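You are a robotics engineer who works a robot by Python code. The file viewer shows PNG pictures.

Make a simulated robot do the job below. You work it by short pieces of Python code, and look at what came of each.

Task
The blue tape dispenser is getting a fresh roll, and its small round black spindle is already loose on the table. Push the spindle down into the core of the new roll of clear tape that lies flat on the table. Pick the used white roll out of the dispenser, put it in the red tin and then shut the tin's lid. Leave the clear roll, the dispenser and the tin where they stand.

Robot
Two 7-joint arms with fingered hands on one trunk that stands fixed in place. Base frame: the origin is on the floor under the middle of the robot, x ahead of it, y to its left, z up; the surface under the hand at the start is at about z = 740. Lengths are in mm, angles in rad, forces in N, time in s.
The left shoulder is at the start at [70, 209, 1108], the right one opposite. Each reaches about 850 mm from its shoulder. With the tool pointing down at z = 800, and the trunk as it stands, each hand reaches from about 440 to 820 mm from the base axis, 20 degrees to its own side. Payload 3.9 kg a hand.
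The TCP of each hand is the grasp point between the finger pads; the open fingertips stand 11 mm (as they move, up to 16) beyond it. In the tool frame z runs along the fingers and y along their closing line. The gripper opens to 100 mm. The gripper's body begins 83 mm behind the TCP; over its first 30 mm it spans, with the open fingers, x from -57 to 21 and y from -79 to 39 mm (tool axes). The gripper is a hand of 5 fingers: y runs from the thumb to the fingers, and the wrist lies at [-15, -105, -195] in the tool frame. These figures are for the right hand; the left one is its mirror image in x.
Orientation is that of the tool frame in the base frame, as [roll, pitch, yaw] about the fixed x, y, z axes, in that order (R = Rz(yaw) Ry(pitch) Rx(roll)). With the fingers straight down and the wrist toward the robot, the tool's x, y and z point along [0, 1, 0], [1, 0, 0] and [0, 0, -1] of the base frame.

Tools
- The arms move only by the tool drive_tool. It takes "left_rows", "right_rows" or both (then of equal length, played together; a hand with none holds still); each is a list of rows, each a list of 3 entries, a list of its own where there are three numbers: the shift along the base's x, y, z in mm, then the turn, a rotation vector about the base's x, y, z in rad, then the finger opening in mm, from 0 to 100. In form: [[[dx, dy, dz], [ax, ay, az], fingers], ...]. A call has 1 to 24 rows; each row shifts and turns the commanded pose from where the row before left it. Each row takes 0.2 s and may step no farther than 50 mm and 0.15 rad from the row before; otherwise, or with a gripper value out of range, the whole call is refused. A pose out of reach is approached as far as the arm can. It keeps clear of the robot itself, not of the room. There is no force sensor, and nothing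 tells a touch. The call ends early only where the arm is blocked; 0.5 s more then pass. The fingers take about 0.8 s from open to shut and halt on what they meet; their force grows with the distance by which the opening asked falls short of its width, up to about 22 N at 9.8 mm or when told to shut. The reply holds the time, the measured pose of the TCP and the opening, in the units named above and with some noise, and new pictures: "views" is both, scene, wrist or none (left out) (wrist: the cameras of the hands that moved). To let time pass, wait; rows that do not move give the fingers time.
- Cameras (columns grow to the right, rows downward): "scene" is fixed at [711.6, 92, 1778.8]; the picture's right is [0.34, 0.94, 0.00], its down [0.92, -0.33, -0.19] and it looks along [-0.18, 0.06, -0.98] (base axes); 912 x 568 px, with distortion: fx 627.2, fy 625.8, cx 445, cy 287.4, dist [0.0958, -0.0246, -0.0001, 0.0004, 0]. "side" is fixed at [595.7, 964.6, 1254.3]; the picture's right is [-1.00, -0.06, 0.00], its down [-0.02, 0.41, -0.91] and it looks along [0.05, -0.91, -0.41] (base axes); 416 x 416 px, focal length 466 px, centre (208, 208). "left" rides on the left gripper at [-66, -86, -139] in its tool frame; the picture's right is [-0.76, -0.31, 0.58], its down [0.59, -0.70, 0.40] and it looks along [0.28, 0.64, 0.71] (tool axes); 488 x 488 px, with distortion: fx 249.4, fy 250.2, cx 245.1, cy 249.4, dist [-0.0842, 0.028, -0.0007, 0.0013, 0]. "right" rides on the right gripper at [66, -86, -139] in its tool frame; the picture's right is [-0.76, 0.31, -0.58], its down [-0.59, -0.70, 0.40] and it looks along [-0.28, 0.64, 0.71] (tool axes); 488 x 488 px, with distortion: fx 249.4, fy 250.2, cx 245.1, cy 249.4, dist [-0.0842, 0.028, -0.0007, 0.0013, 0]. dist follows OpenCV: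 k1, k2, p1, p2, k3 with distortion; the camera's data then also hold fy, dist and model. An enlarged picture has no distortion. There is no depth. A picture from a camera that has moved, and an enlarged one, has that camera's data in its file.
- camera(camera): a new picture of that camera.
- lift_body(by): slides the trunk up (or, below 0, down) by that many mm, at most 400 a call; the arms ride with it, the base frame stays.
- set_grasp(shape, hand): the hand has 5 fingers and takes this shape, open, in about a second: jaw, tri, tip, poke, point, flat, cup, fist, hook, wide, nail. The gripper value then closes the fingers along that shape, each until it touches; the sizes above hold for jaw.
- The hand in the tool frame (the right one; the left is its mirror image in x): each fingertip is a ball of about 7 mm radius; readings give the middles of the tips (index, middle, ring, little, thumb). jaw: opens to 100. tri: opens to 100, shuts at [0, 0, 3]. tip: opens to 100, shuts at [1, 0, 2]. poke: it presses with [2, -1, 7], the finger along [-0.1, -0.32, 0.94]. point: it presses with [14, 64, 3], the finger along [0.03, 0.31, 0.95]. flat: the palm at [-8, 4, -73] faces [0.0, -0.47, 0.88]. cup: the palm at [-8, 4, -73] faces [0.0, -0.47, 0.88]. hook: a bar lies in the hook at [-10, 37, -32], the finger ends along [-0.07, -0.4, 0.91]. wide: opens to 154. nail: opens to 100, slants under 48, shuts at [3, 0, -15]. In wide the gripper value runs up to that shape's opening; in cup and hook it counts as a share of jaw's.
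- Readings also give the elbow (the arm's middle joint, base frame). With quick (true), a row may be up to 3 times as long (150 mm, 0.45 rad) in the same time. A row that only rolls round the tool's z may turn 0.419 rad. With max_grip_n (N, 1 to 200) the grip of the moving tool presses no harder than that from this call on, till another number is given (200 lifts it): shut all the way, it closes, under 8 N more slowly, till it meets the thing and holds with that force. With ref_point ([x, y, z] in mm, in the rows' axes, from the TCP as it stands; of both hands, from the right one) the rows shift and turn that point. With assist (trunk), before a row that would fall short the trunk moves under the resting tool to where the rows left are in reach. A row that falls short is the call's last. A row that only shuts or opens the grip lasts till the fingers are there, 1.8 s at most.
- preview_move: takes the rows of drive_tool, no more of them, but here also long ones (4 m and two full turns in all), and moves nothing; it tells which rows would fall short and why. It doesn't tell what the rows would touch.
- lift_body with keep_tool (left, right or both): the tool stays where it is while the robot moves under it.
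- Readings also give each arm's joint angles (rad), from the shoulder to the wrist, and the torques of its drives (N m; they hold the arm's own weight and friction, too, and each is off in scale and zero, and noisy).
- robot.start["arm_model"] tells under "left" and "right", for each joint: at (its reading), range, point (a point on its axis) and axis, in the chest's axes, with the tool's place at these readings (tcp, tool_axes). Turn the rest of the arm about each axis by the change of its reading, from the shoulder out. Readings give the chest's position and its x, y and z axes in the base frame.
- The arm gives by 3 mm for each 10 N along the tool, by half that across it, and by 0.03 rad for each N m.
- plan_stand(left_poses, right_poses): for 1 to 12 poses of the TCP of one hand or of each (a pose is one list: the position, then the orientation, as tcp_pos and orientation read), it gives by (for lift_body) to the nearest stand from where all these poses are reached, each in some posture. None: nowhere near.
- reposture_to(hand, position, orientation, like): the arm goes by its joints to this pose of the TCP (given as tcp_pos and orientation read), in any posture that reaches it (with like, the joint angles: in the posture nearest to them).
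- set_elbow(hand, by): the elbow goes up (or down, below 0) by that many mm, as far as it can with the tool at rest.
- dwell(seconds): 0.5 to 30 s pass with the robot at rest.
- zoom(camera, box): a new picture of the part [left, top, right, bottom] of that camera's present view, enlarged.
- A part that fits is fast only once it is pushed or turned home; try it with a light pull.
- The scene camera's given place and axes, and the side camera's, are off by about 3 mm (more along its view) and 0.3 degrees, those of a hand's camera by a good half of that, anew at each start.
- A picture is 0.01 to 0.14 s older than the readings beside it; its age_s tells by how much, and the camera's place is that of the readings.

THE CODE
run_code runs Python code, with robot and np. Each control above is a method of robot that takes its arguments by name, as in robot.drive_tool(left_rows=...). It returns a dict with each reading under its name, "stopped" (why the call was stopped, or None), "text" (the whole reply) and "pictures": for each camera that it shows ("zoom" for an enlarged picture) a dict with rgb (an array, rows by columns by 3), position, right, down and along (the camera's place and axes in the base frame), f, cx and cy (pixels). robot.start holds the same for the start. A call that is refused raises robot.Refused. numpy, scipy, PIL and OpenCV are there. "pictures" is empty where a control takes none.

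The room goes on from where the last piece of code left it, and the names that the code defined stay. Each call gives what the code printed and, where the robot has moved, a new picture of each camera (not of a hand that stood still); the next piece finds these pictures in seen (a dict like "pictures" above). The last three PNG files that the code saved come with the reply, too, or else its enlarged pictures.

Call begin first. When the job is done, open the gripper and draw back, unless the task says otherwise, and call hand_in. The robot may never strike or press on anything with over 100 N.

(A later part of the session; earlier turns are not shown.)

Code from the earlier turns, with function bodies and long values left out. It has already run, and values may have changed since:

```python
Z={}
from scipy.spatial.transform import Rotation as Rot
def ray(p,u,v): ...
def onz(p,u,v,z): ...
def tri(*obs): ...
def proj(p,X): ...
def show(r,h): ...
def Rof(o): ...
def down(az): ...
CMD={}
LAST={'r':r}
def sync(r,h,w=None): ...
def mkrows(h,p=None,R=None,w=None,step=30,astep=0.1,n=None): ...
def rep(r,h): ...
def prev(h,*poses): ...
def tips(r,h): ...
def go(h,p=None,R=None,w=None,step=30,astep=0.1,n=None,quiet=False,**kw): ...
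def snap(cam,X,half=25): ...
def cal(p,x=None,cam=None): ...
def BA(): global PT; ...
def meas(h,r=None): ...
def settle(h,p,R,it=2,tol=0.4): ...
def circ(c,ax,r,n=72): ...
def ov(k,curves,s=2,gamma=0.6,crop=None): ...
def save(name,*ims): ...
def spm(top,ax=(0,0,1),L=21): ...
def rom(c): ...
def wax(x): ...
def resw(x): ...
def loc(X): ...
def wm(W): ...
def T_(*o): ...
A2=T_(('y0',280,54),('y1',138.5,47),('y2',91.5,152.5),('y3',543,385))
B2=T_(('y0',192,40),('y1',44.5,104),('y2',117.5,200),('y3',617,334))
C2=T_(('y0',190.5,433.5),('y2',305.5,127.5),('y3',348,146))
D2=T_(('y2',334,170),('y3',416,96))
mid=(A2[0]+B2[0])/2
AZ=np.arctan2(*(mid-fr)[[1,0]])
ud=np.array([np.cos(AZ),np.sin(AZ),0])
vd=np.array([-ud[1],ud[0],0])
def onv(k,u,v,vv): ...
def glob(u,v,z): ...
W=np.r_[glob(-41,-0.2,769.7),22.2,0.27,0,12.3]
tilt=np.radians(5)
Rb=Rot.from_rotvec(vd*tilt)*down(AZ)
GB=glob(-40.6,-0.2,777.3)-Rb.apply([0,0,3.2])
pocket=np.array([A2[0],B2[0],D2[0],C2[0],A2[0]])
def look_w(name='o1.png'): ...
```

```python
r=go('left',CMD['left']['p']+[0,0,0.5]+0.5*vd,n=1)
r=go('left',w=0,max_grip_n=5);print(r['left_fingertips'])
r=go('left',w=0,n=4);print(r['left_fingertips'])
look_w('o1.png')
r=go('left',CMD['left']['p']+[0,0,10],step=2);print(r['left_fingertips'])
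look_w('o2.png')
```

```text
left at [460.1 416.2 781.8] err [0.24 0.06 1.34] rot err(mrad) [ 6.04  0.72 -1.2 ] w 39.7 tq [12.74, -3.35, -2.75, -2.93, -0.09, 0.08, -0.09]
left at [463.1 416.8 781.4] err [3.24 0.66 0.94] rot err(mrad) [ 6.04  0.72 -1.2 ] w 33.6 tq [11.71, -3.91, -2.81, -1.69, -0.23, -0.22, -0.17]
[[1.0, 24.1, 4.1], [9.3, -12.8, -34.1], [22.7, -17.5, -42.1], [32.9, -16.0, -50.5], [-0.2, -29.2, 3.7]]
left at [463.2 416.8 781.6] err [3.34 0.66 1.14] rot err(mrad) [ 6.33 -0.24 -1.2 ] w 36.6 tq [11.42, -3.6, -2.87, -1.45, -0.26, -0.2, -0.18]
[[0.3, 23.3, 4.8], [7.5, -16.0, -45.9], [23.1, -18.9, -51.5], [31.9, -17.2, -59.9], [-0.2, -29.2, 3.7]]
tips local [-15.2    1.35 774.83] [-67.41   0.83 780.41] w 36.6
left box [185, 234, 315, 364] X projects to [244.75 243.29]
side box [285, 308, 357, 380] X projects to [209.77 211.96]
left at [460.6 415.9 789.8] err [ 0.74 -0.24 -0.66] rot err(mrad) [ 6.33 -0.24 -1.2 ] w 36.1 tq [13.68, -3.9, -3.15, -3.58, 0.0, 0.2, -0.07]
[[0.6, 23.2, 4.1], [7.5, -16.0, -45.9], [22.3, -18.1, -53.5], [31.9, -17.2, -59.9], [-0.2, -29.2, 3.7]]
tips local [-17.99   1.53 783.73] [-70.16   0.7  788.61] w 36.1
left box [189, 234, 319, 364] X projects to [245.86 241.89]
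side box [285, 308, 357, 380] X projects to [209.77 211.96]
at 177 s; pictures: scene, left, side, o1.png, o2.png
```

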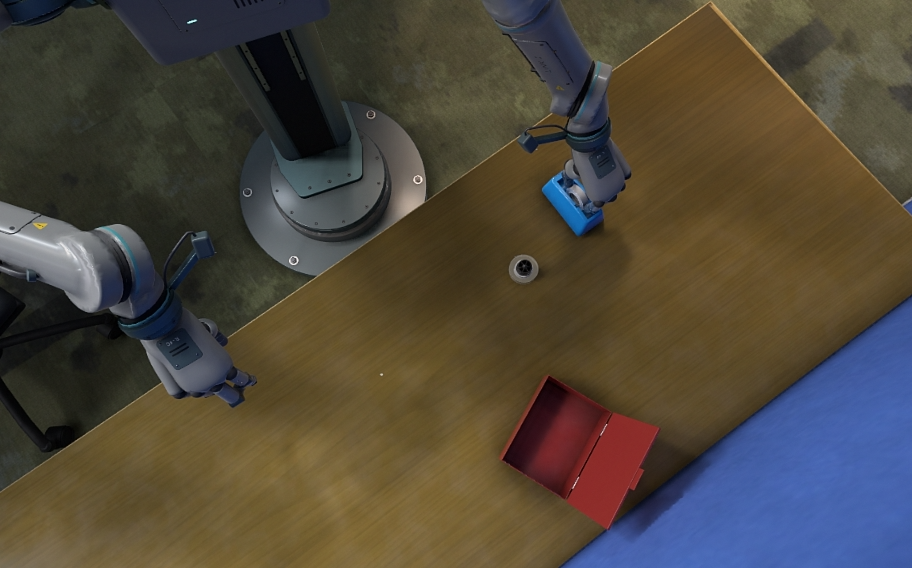

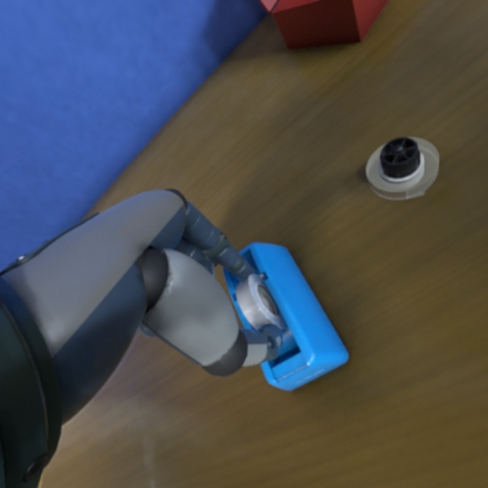

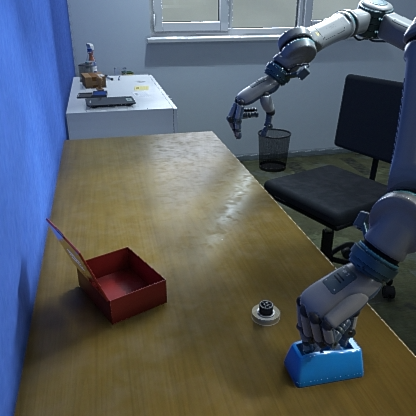

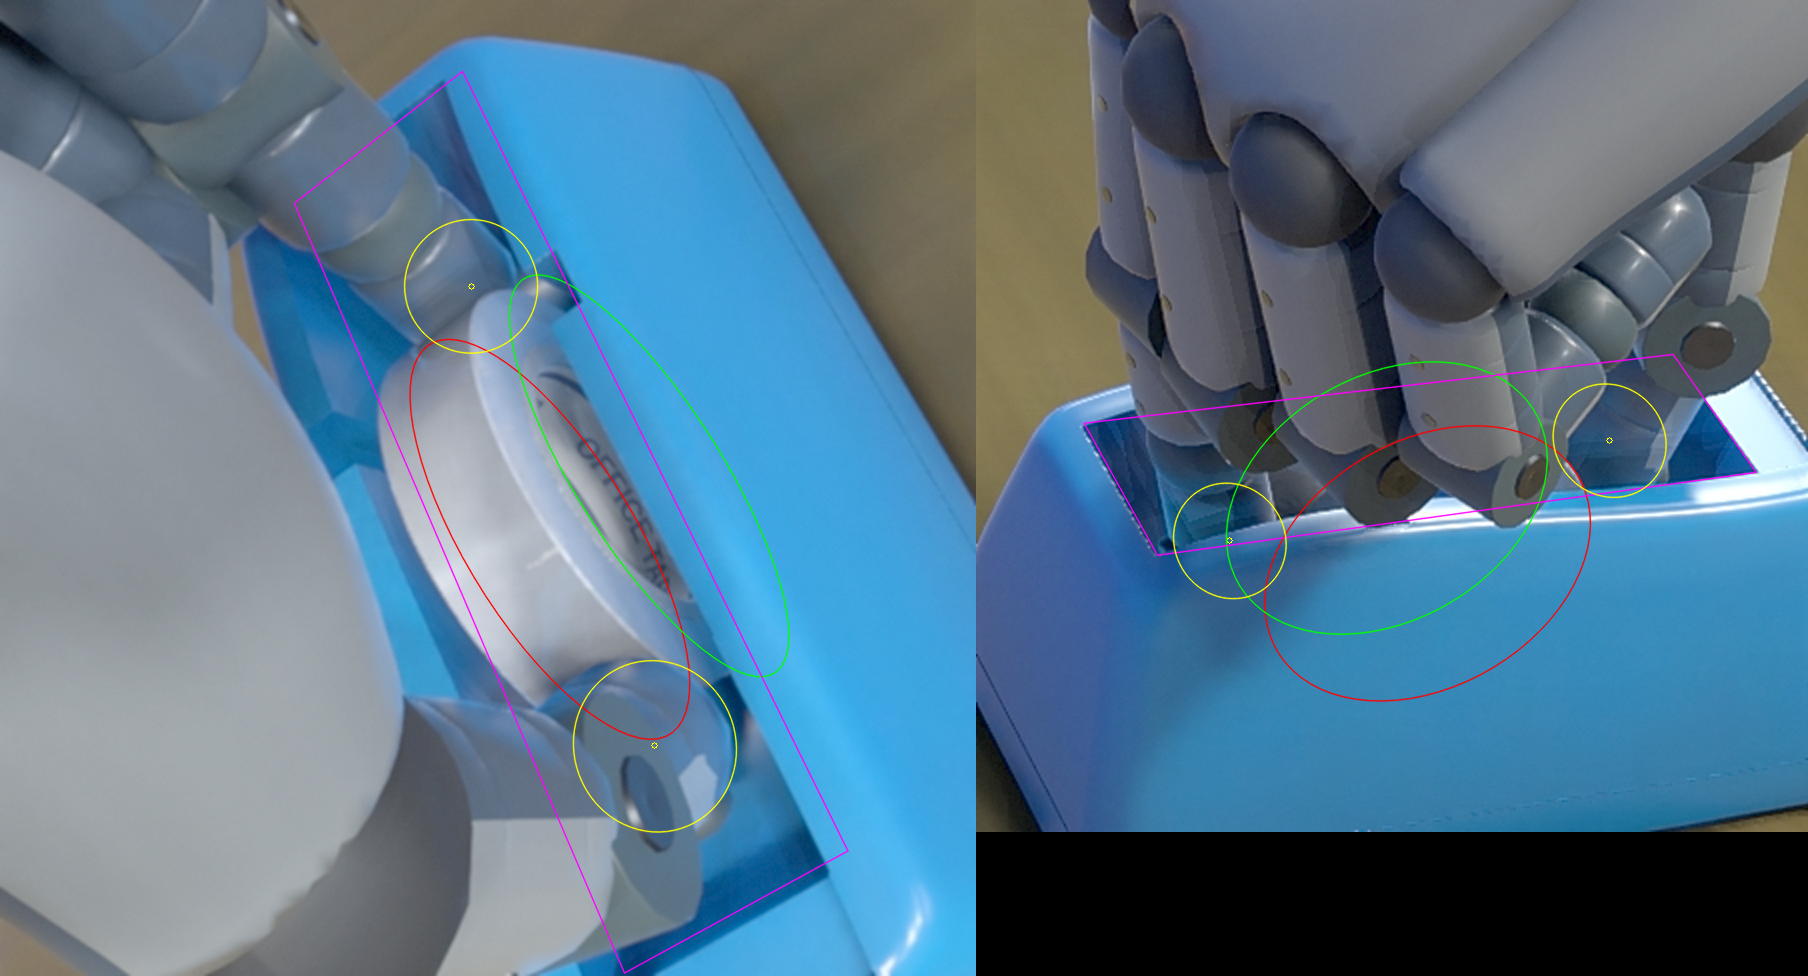

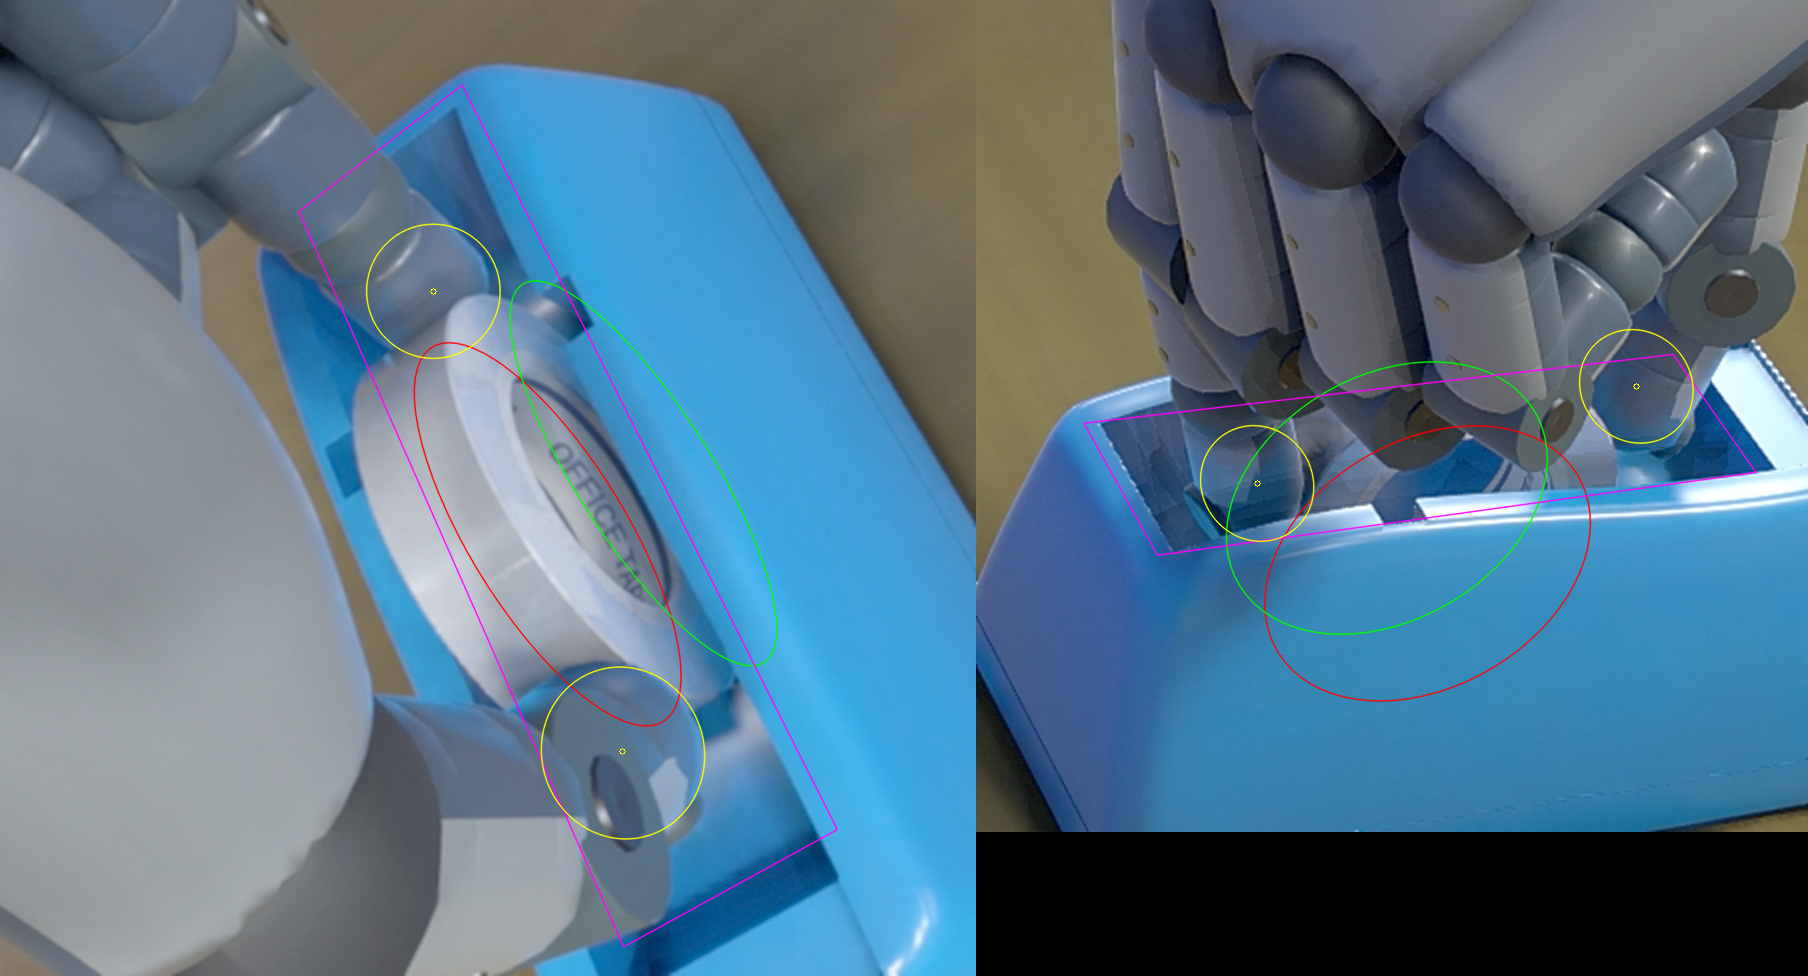

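```python
r=go('left',CMD['left']['p']+ud*1.5+[0,0,15],step=3)
r=go('left',CMD['left']['p']+[0,0,45],step=6);print(r['left_fingertips'])
m,Rm=meas('left');T=tips(r,'left')
Z['z1']=snap('left',m+[0,0,-10],55);Z['z2']=snap('side',m+[0,0,-10],35);Z['z3']=snap('scene',m+[0,0,-10],35)
Wh=W.copy();Wh[:3]=(T[0]+T[4])/2+[0,0,-7.5]
save('o1.png',ov('z1',wm(Wh)),ov('z2',wm(Wh)));save('o2.png',ov('z3',wm(Wh),s=1))
```

```text
left at [462.4 416.1 804.1] err [ 1.11 -0.47 -1.36] rot err(mrad) [ 6.33 -0.24 -1.2 ] w 36.2 tq [13.28, -5.12, -2.79, -3.89, 0.07, 0.28, -0.09]
left at [460.9 417.6 849.8] err [-0.39  1.03 -0.66] rot err(mrad) [ 5.37 -0.52 -1.2 ] w 32.9 tq [11.93, -4.94, -2.1, -4.94, -0.01, 0.17, -0.06]
[[0.6, 23.2, 4.1], [7.5, -16.0, -45.9], [22.3, -18.1, -53.5], [31.6, -16.9, -60.6], [0.0, -30.6, 3.1]]
left box [202, 245, 312, 355] X projects to [246.48 244.22]
side box [290, 282, 360, 352] X projects to [209.   208.56]
scene box [551, 150, 621, 220] X projects to [461.83 286.17]
at 180 s; pictures: scene, left, side, o1.png, o2.png
```

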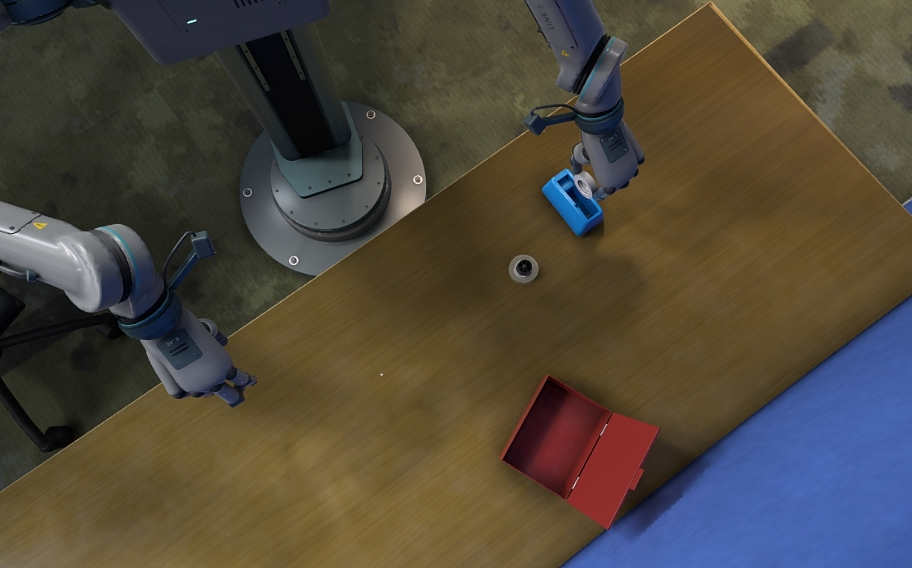

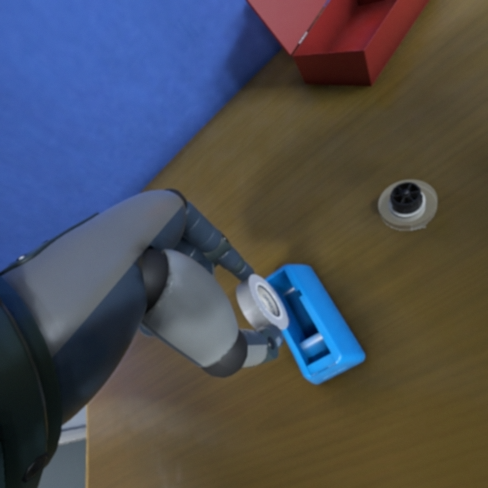

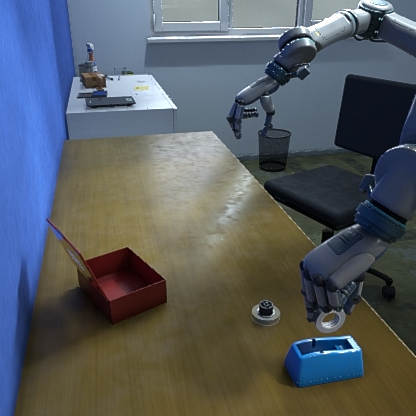

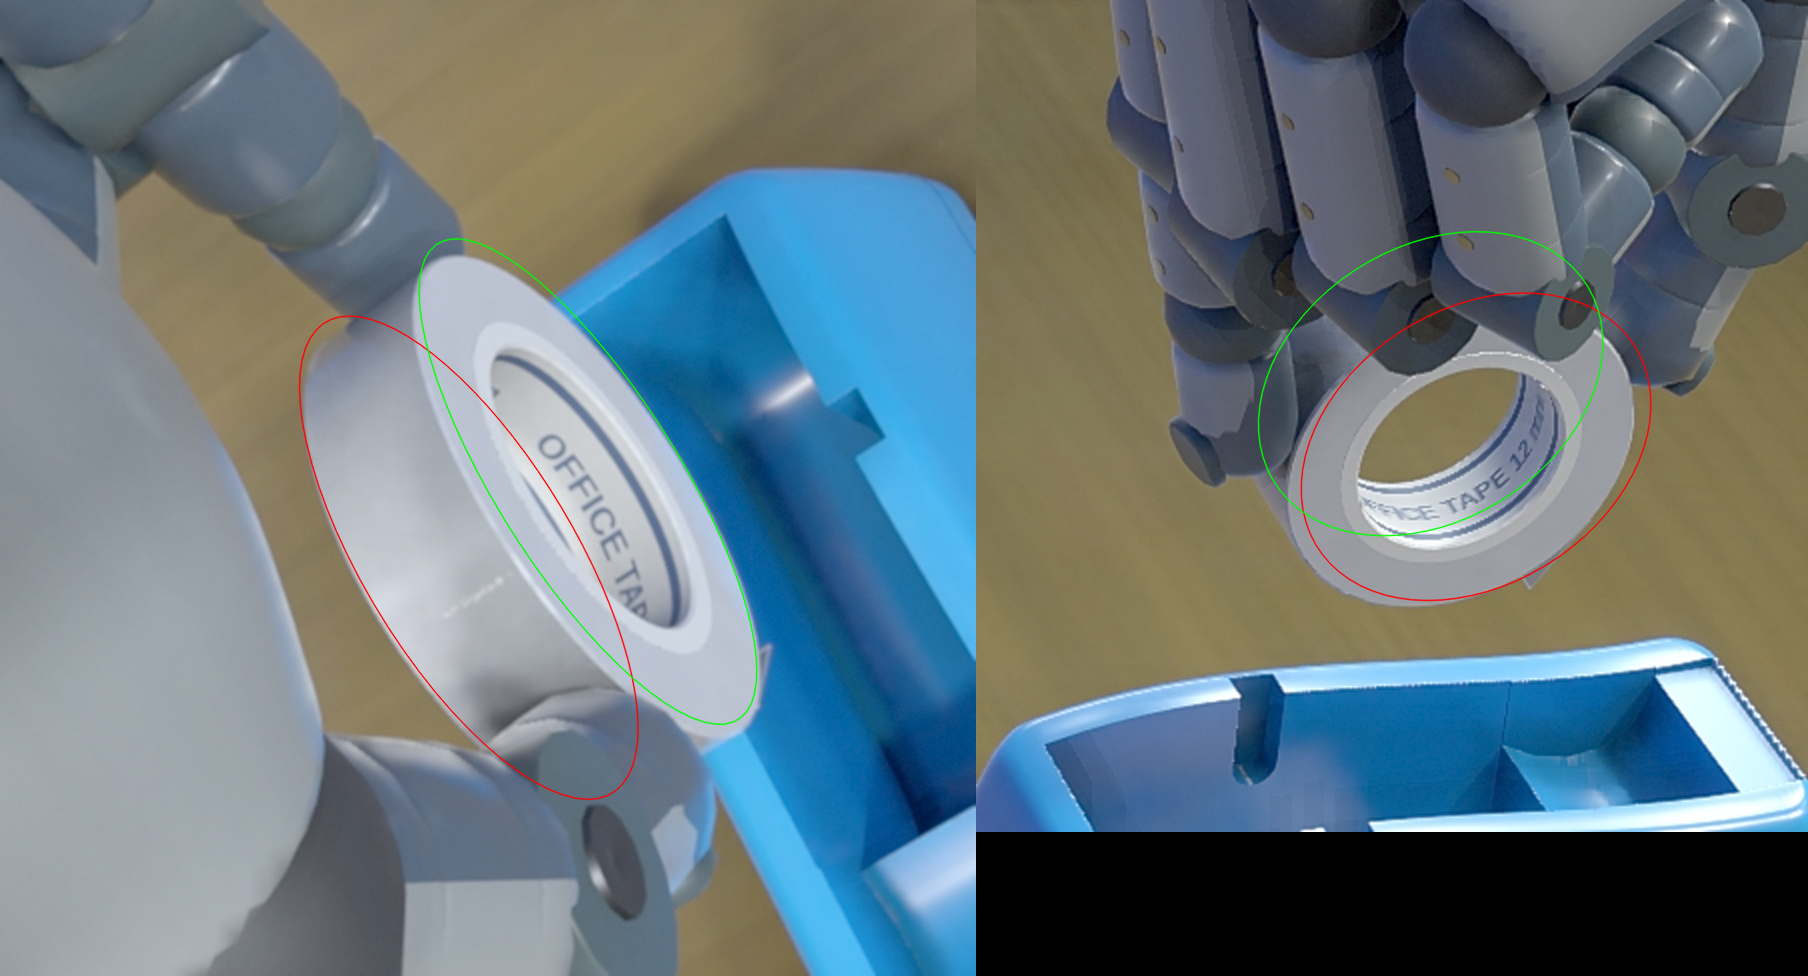

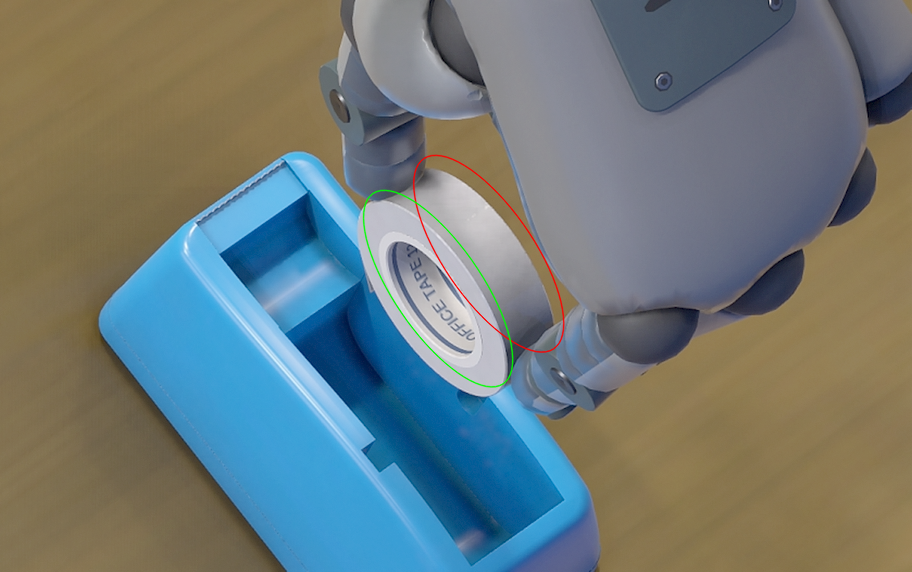

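```python
m,Rm=meas('left')
wc=Wh[:3]+np.array([1.0,0,-1.5]); wc_t=Rm.inv().apply(wc-m); wa_t=Rm.inv().apply(wax(Wh));print(wc_t,wa_t)
t1,t2,t3=PT['t1'],PT['t2'],PT['t3'];t4=t2+t3-t1;TC=(t2+t3)/2
eh=t2-t1;eh[2]=0;LH=np.linalg.norm(eh);eh/=LH;ed=np.array([-eh[1],eh[0],0]);LD=(t3-t1)@ed;print(TC,eh,ed,LH,LD)
azh=np.arctan2(eh[1],eh[0])
Rt=Rot.from_rotvec(eh*np.radians(35))*down(azh)
print('z tool',Rt.apply([0,0,1]),'dot ed',Rt.apply([0,0,1])@ed)
def low_roll(p,R):
    a=R.apply(wa_t);return (p+R.apply(wc_t))[2]-22.3*np.sqrt(1-a[2]**2)-6.2*abs(a[2])
PTn=TC+5*ed;PTn[2]=775;print(low_roll(PTn,Rt))
prev('left',([560,380,880],down(0.1)),([PTn[0]-25,PTn[1]-20,880],Rt),(PTn+[0,0,50],Rt),(PTn,Rt))
```

```text
[ 0.01 -1.98 12.48] [ 1.    0.02 -0.  ]
[805.64 237.46 788.49] [ 0.64 -0.77  0.  ] [0.77 0.64 0.  ] 148.13424137018933 109.54690599159208
z tool [ 0.44  0.37 -0.82] dot ed 0.5735764363510462
742.9570949123729
every row is in reach
left fingertips at the last pose, as now bent (base frame): [[826.0, 224.0, 771.0], [785.0, 241.0, 816.0], [789.0, 248.0, 831.0], [792.0, 248.0, 842.0], [793.0, 265.0, 772.0]]
at 180 s; pictures: scene, side
```

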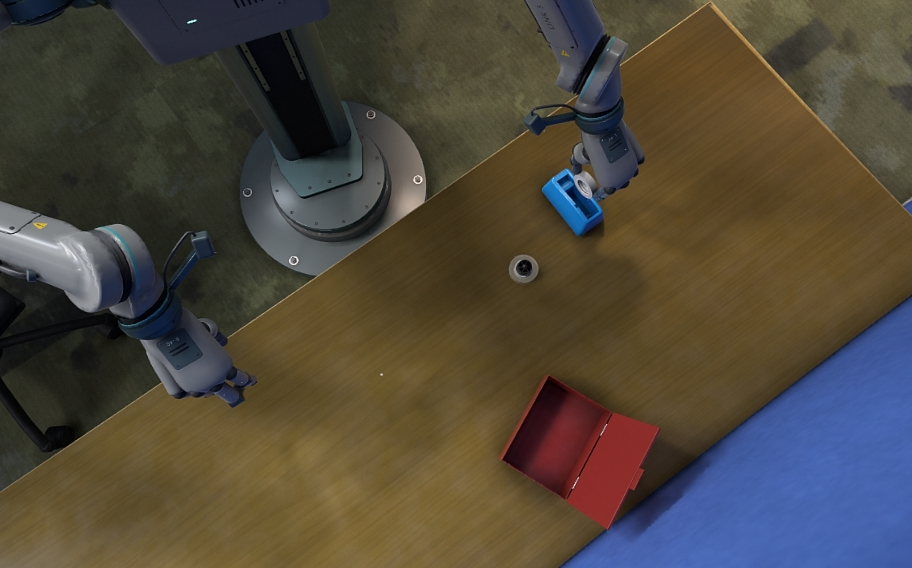

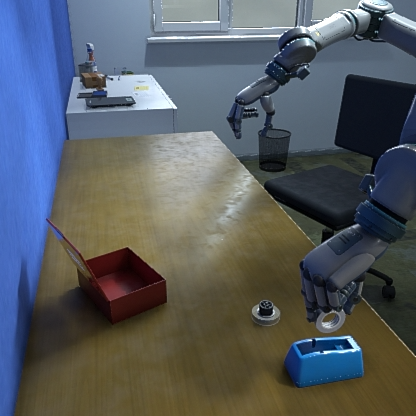

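```python
go('left',[560,370,860],down(0.05),step=12,astep=0.05)
r=go('left',PTn-20*ed+[0,0,75],Rt,step=14,astep=0.06);print(r['left_fingertips'])
r=go('left',PTn+[0,0,40],Rt,step=8);print(r['left_fingertips'])
def look_t(name='o1.png'):
    m,Rm=meas('left');cw=m+Rm.apply(wc_t);a=Rm.apply(wa_t)
    cv=[(circ(cw+a*6.15,a,22.2),(255,255,0)),(circ(cw-a*6.15,a,22.2),(0,255,0)),(np.array([t1,t2,t4,t3,t1]),(0,255,255))]
    Z['z1']=snap('left',m+[0,0,-10],100);Z['z2']=snap('side',m+[0,0,10],55)
    save(name,ov('z1',cv),ov('z2',cv));print('low',low_roll(m,Rm))
look_t()
```

```text
left at [559.9 369.1 859.3] err [-0.1 -0.9 -0.7] rot err(mrad) [ 7.07 -1.25 -2.8 ] w 32.3 tq [15.19, -4.31, -1.81, -5.41, 0.18, 0.2, -0.14]
left at [794.3 227.2 848.6] err [ 0.23 -0.71 -1.4 ] rot err(mrad) [-3.45 -3.02 -4.11] w 33.0 tq [21.28, -0.78, -2.3, -7.48, 0.31, -0.22, -0.14]
[[0.1, 21.2, 4.4], [7.5, -16.0, -45.9], [22.3, -18.1, -53.5], [31.6, -16.9, -60.6], [0.0, -30.6, 3.1]]
left at [809.7 240.7 814.3] err [ 0.21  0.06 -0.7 ] rot err(mrad) [ 5.54 -4.68 -1.98] w 33.0 tq [22.41, -0.55, -1.99, -7.03, 0.31, -0.32, -0.12]
[[0.1, 21.2, 4.4], [7.5, -16.0, -45.9], [22.3, -18.1, -53.5], [31.6, -16.9, -60.6], [0.0, -30.6, 3.1]]
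left box [165, 198, 365, 398] X projects to [242.83 238.93]
side box [58, 201, 168, 311] X projects to [211.02 208.8 ]
low 782.3664757875001
at 189 s; pictures: scene, left, side, o1.png
```

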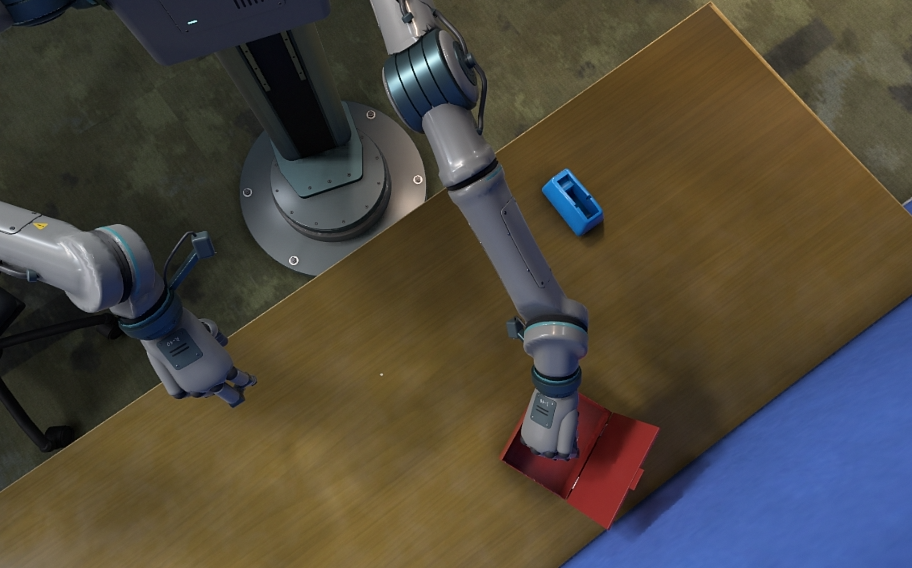

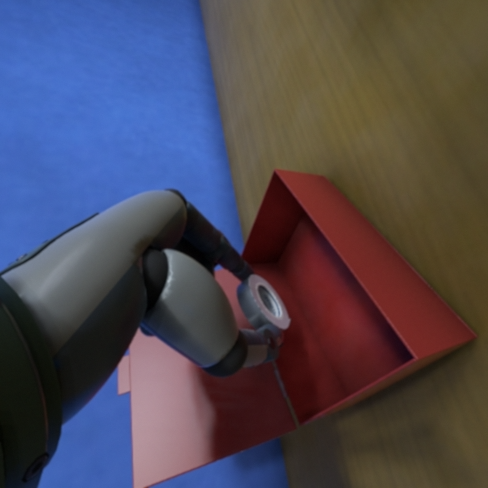

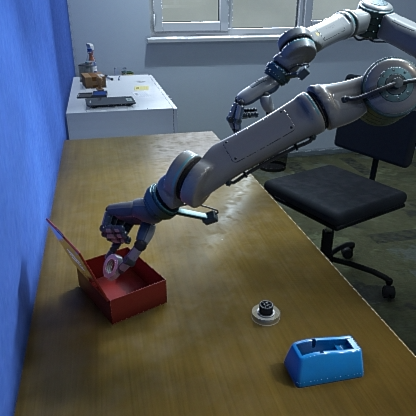

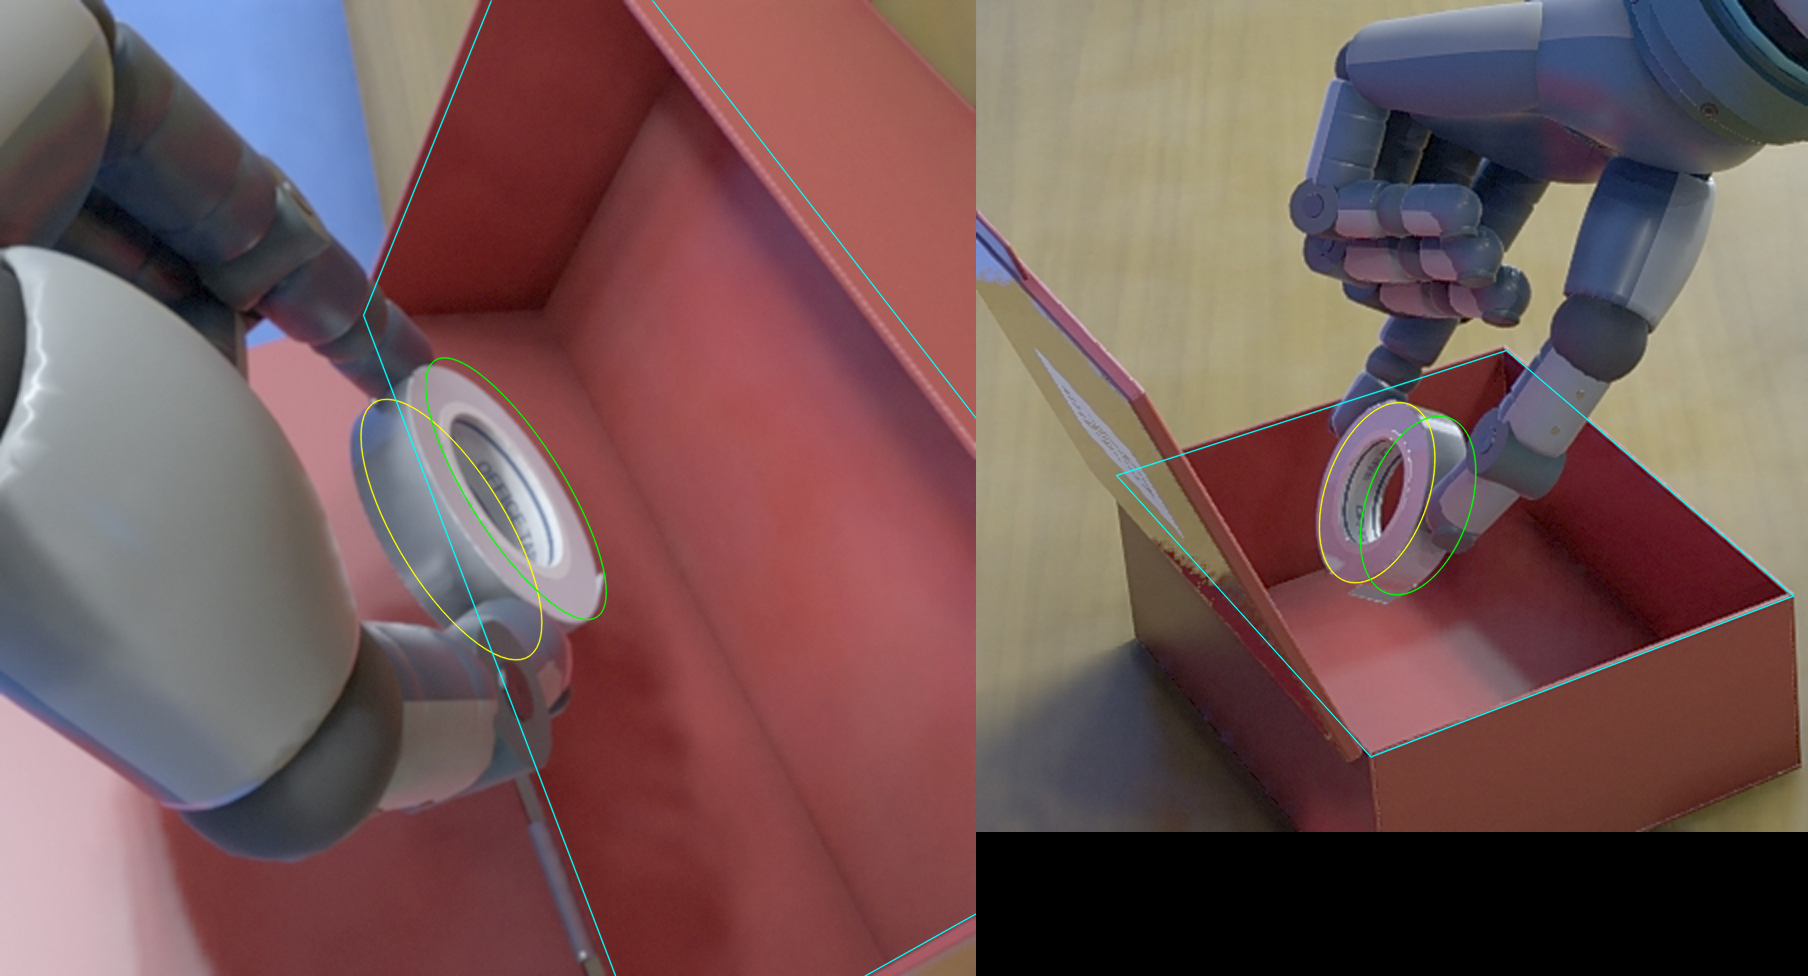

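```python
r=go('left',CMD['left']['p']+[0,0,-35],step=5)
for i in range(5):
    r=go('left',CMD['left']['p']+[0,0,-1.3],n=1);m,Rm=meas('left');print(low_roll(m,Rm))
    if m[2]-CMD['left']['p'][2]>1.5 or low_roll(m,Rm)<742: break
look_t()
```

```text
left at [812.6 239.1 779.8] err [ 3.11 -1.54 -0.2 ] rot err(mrad) [ 5.54 -4.68 -1.98] w 32.5 tq [21.85, -0.51, -1.83, -7.32, 0.29, -0.33, -0.13]
left at [811.8 241.7 778.3] err [ 2.31  1.06 -0.4 ] rot err(mrad) [ 5.54 -4.68 -1.98] w 32.5 tq [21.79, -0.53, -2.02, -7.51, 0.22, -0.33, -0.09]
746.3664757875001
left at [810.2 240.  777.4] err [ 0.71 -0.64 -0.  ] rot err(mrad) [ 5.54 -4.68 -1.98] w 32.5 tq [21.34, -0.79, -2.18, -7.45, 0.11, -0.19, -0.05]
745.4664757875001
left at [810.  240.8 778.1] err [0.51 0.16 2.  ] rot err(mrad) [ 5.54 -4.68 -1.98] w 32.5 tq [21.7, -0.51, -2.0, -7.57, 0.21, -0.27, -0.09]
746.1664757875002
left box [161, 197, 361, 397] X projects to [243.9  239.69]
side box [60, 218, 170, 328] X projects to [208.95 208.75]
low 746.1664757875002
at 192 s; pictures: scene, left, side, o1.png
```

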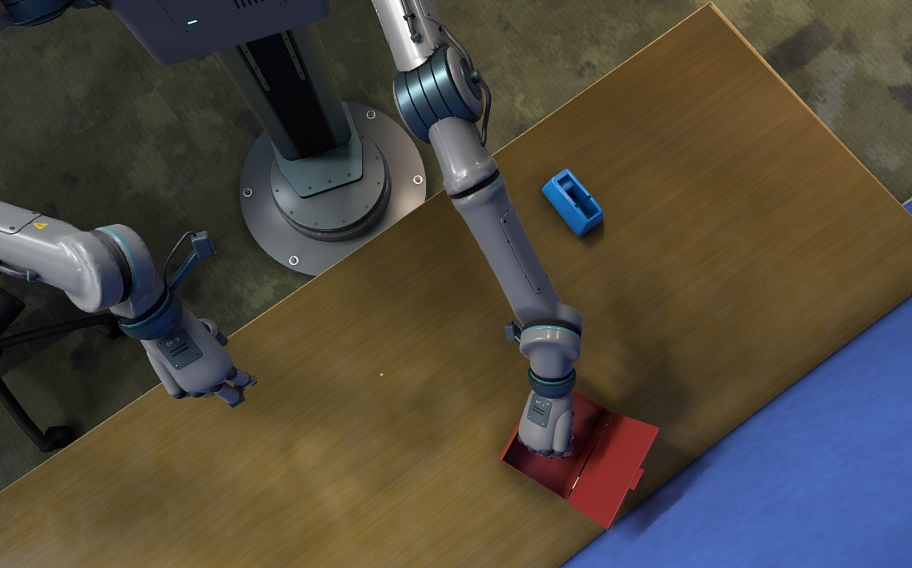

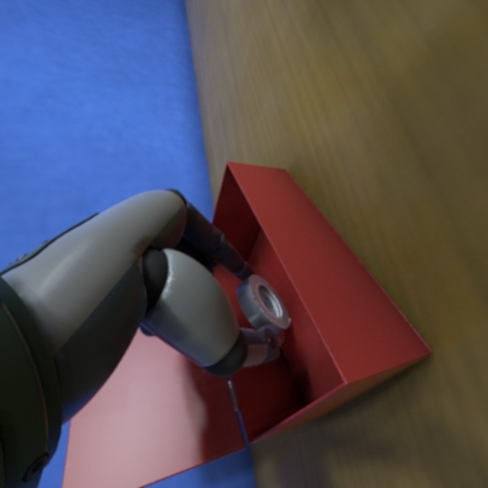

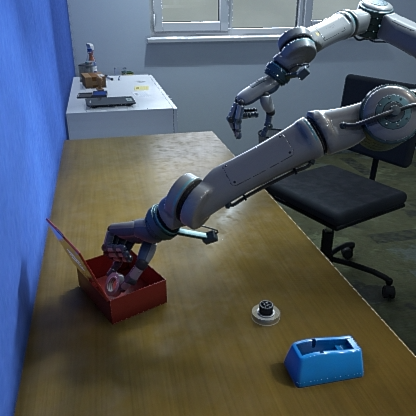

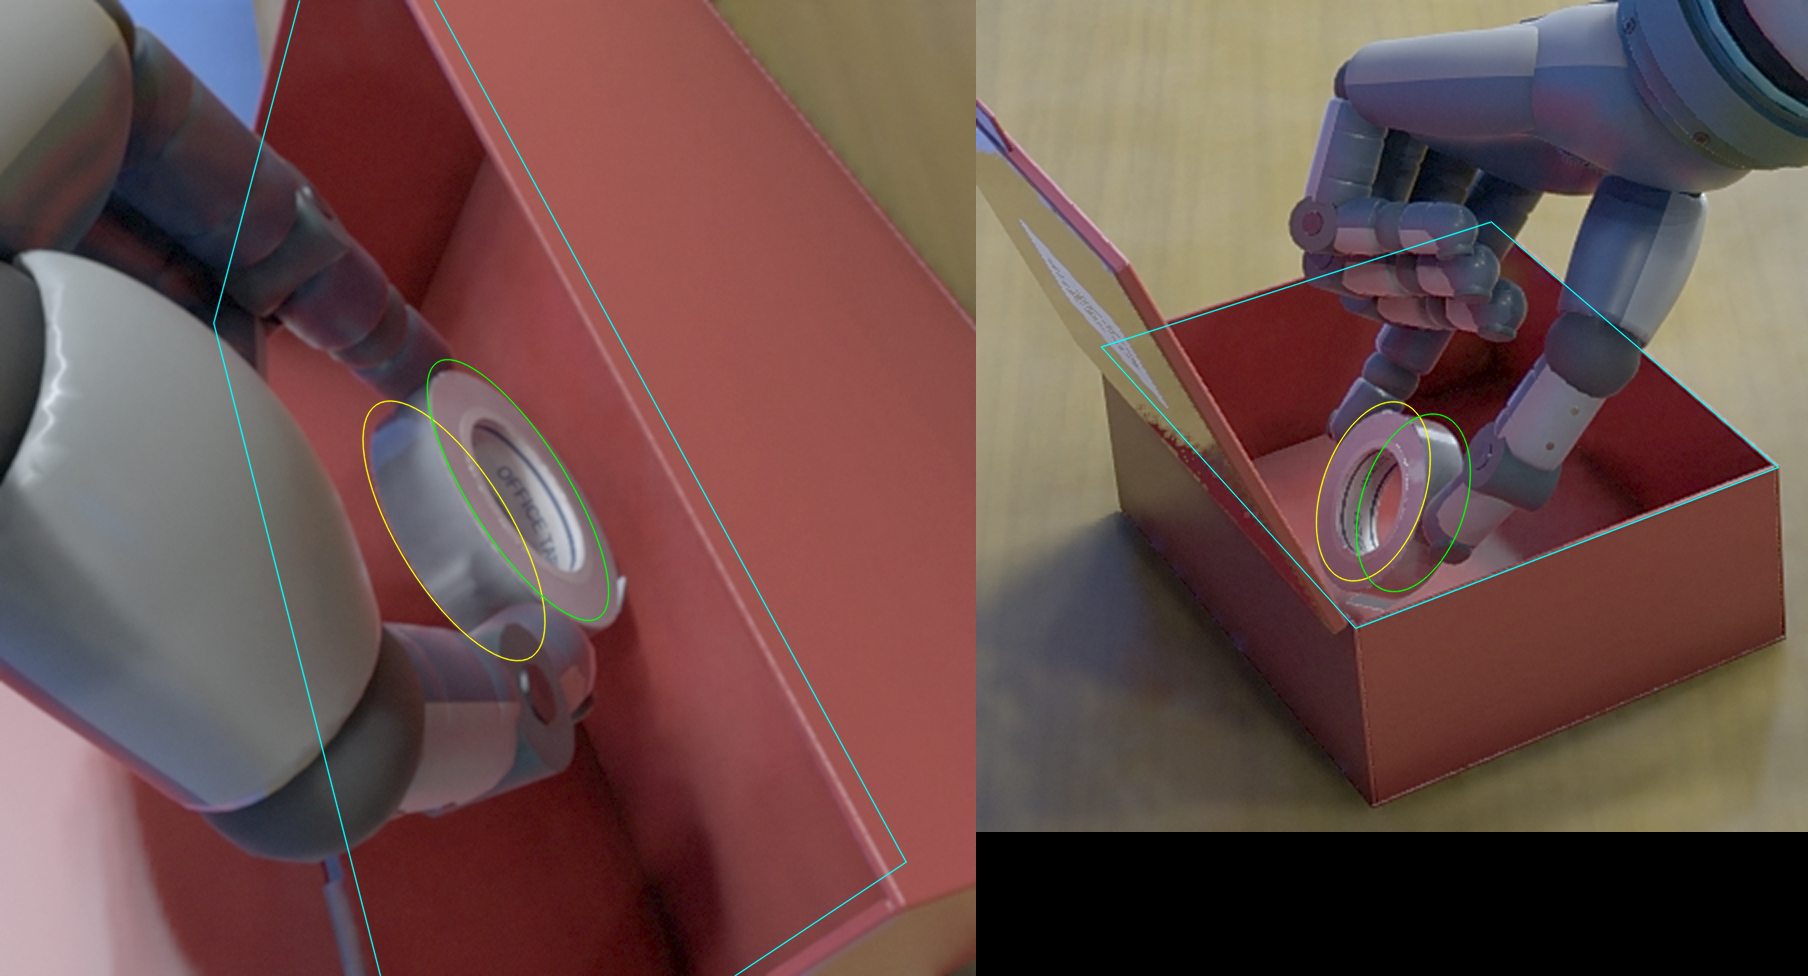

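```python
r=go('left',CMD['left']['p']+[0,0,-2.2],n=2)
r=go('left',w=56,n=4)
look_t('o1.png')
r=go('left',CMD['left']['p']+[0,0,30]-8*ed,step=6)
r=go('left',CMD['left']['p']+[0,0,60]-40*ed,step=15)
r=go('left',[600,380,930],down(0.1),step=25)
Z['t5']=robot.zoom(camera='scene',box=[480,360,680,540])['pictures']['zoom'];Z['t5']['cam']='scene'
cv=[(np.array([t1,t2,t4,t3,t1]),(0,255,255))]
save('o2.png',ov('t5',cv,s=1))
```

```text
left at [809.8 239.7 772.9] err [ 0.31 -0.94 -1.  ] rot err(mrad) [ 5.54 -4.68 -1.98] w 32.5 tq [21.55, -0.47, -1.72, -7.07, 0.25, -0.37, -0.11]
left at [809.9 239.7 773. ] err [ 0.41 -0.94 -0.9 ] rot err(mrad) [ 5.54 -4.68 -1.98] w 58.9 tq [21.83, -0.98, -1.87, -7.17, 0.21, -0.25, -0.08]
left box [166, 195, 366, 395] X projects to [241.79 238.36]
side box [60, 220, 170, 330] X projects to [210.54 208.8 ]
low 741.0664757875002
left at [804.1 234.4 804.3] err [ 0.78 -1.15  0.4 ] rot err(mrad) [ 5.54 -4.68 -1.98] w 58.9 tq [21.25, -1.43, -2.56, -7.06, 0.12, -0.11, -0.04]
left at [774.8 211.1 863.6] err [ 2.33  1.01 -0.3 ] rot err(mrad) [ 5.54 -4.68 -1.98] w 58.9 tq [20.13, -1.16, -2.66, -7.59, 0.11, 0.04, -0.04]
left at [601.8 380.2 927.3] err [ 1.8  0.2 -2.7] rot err(mrad) [-1.24 -7.75 -2.79] w 58.9 tq [15.56, -3.05, -4.27, -6.29, 0.25, -0.16, -0.14]
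at 201 s; pictures: scene, left, side, o1.png, o2.png
```

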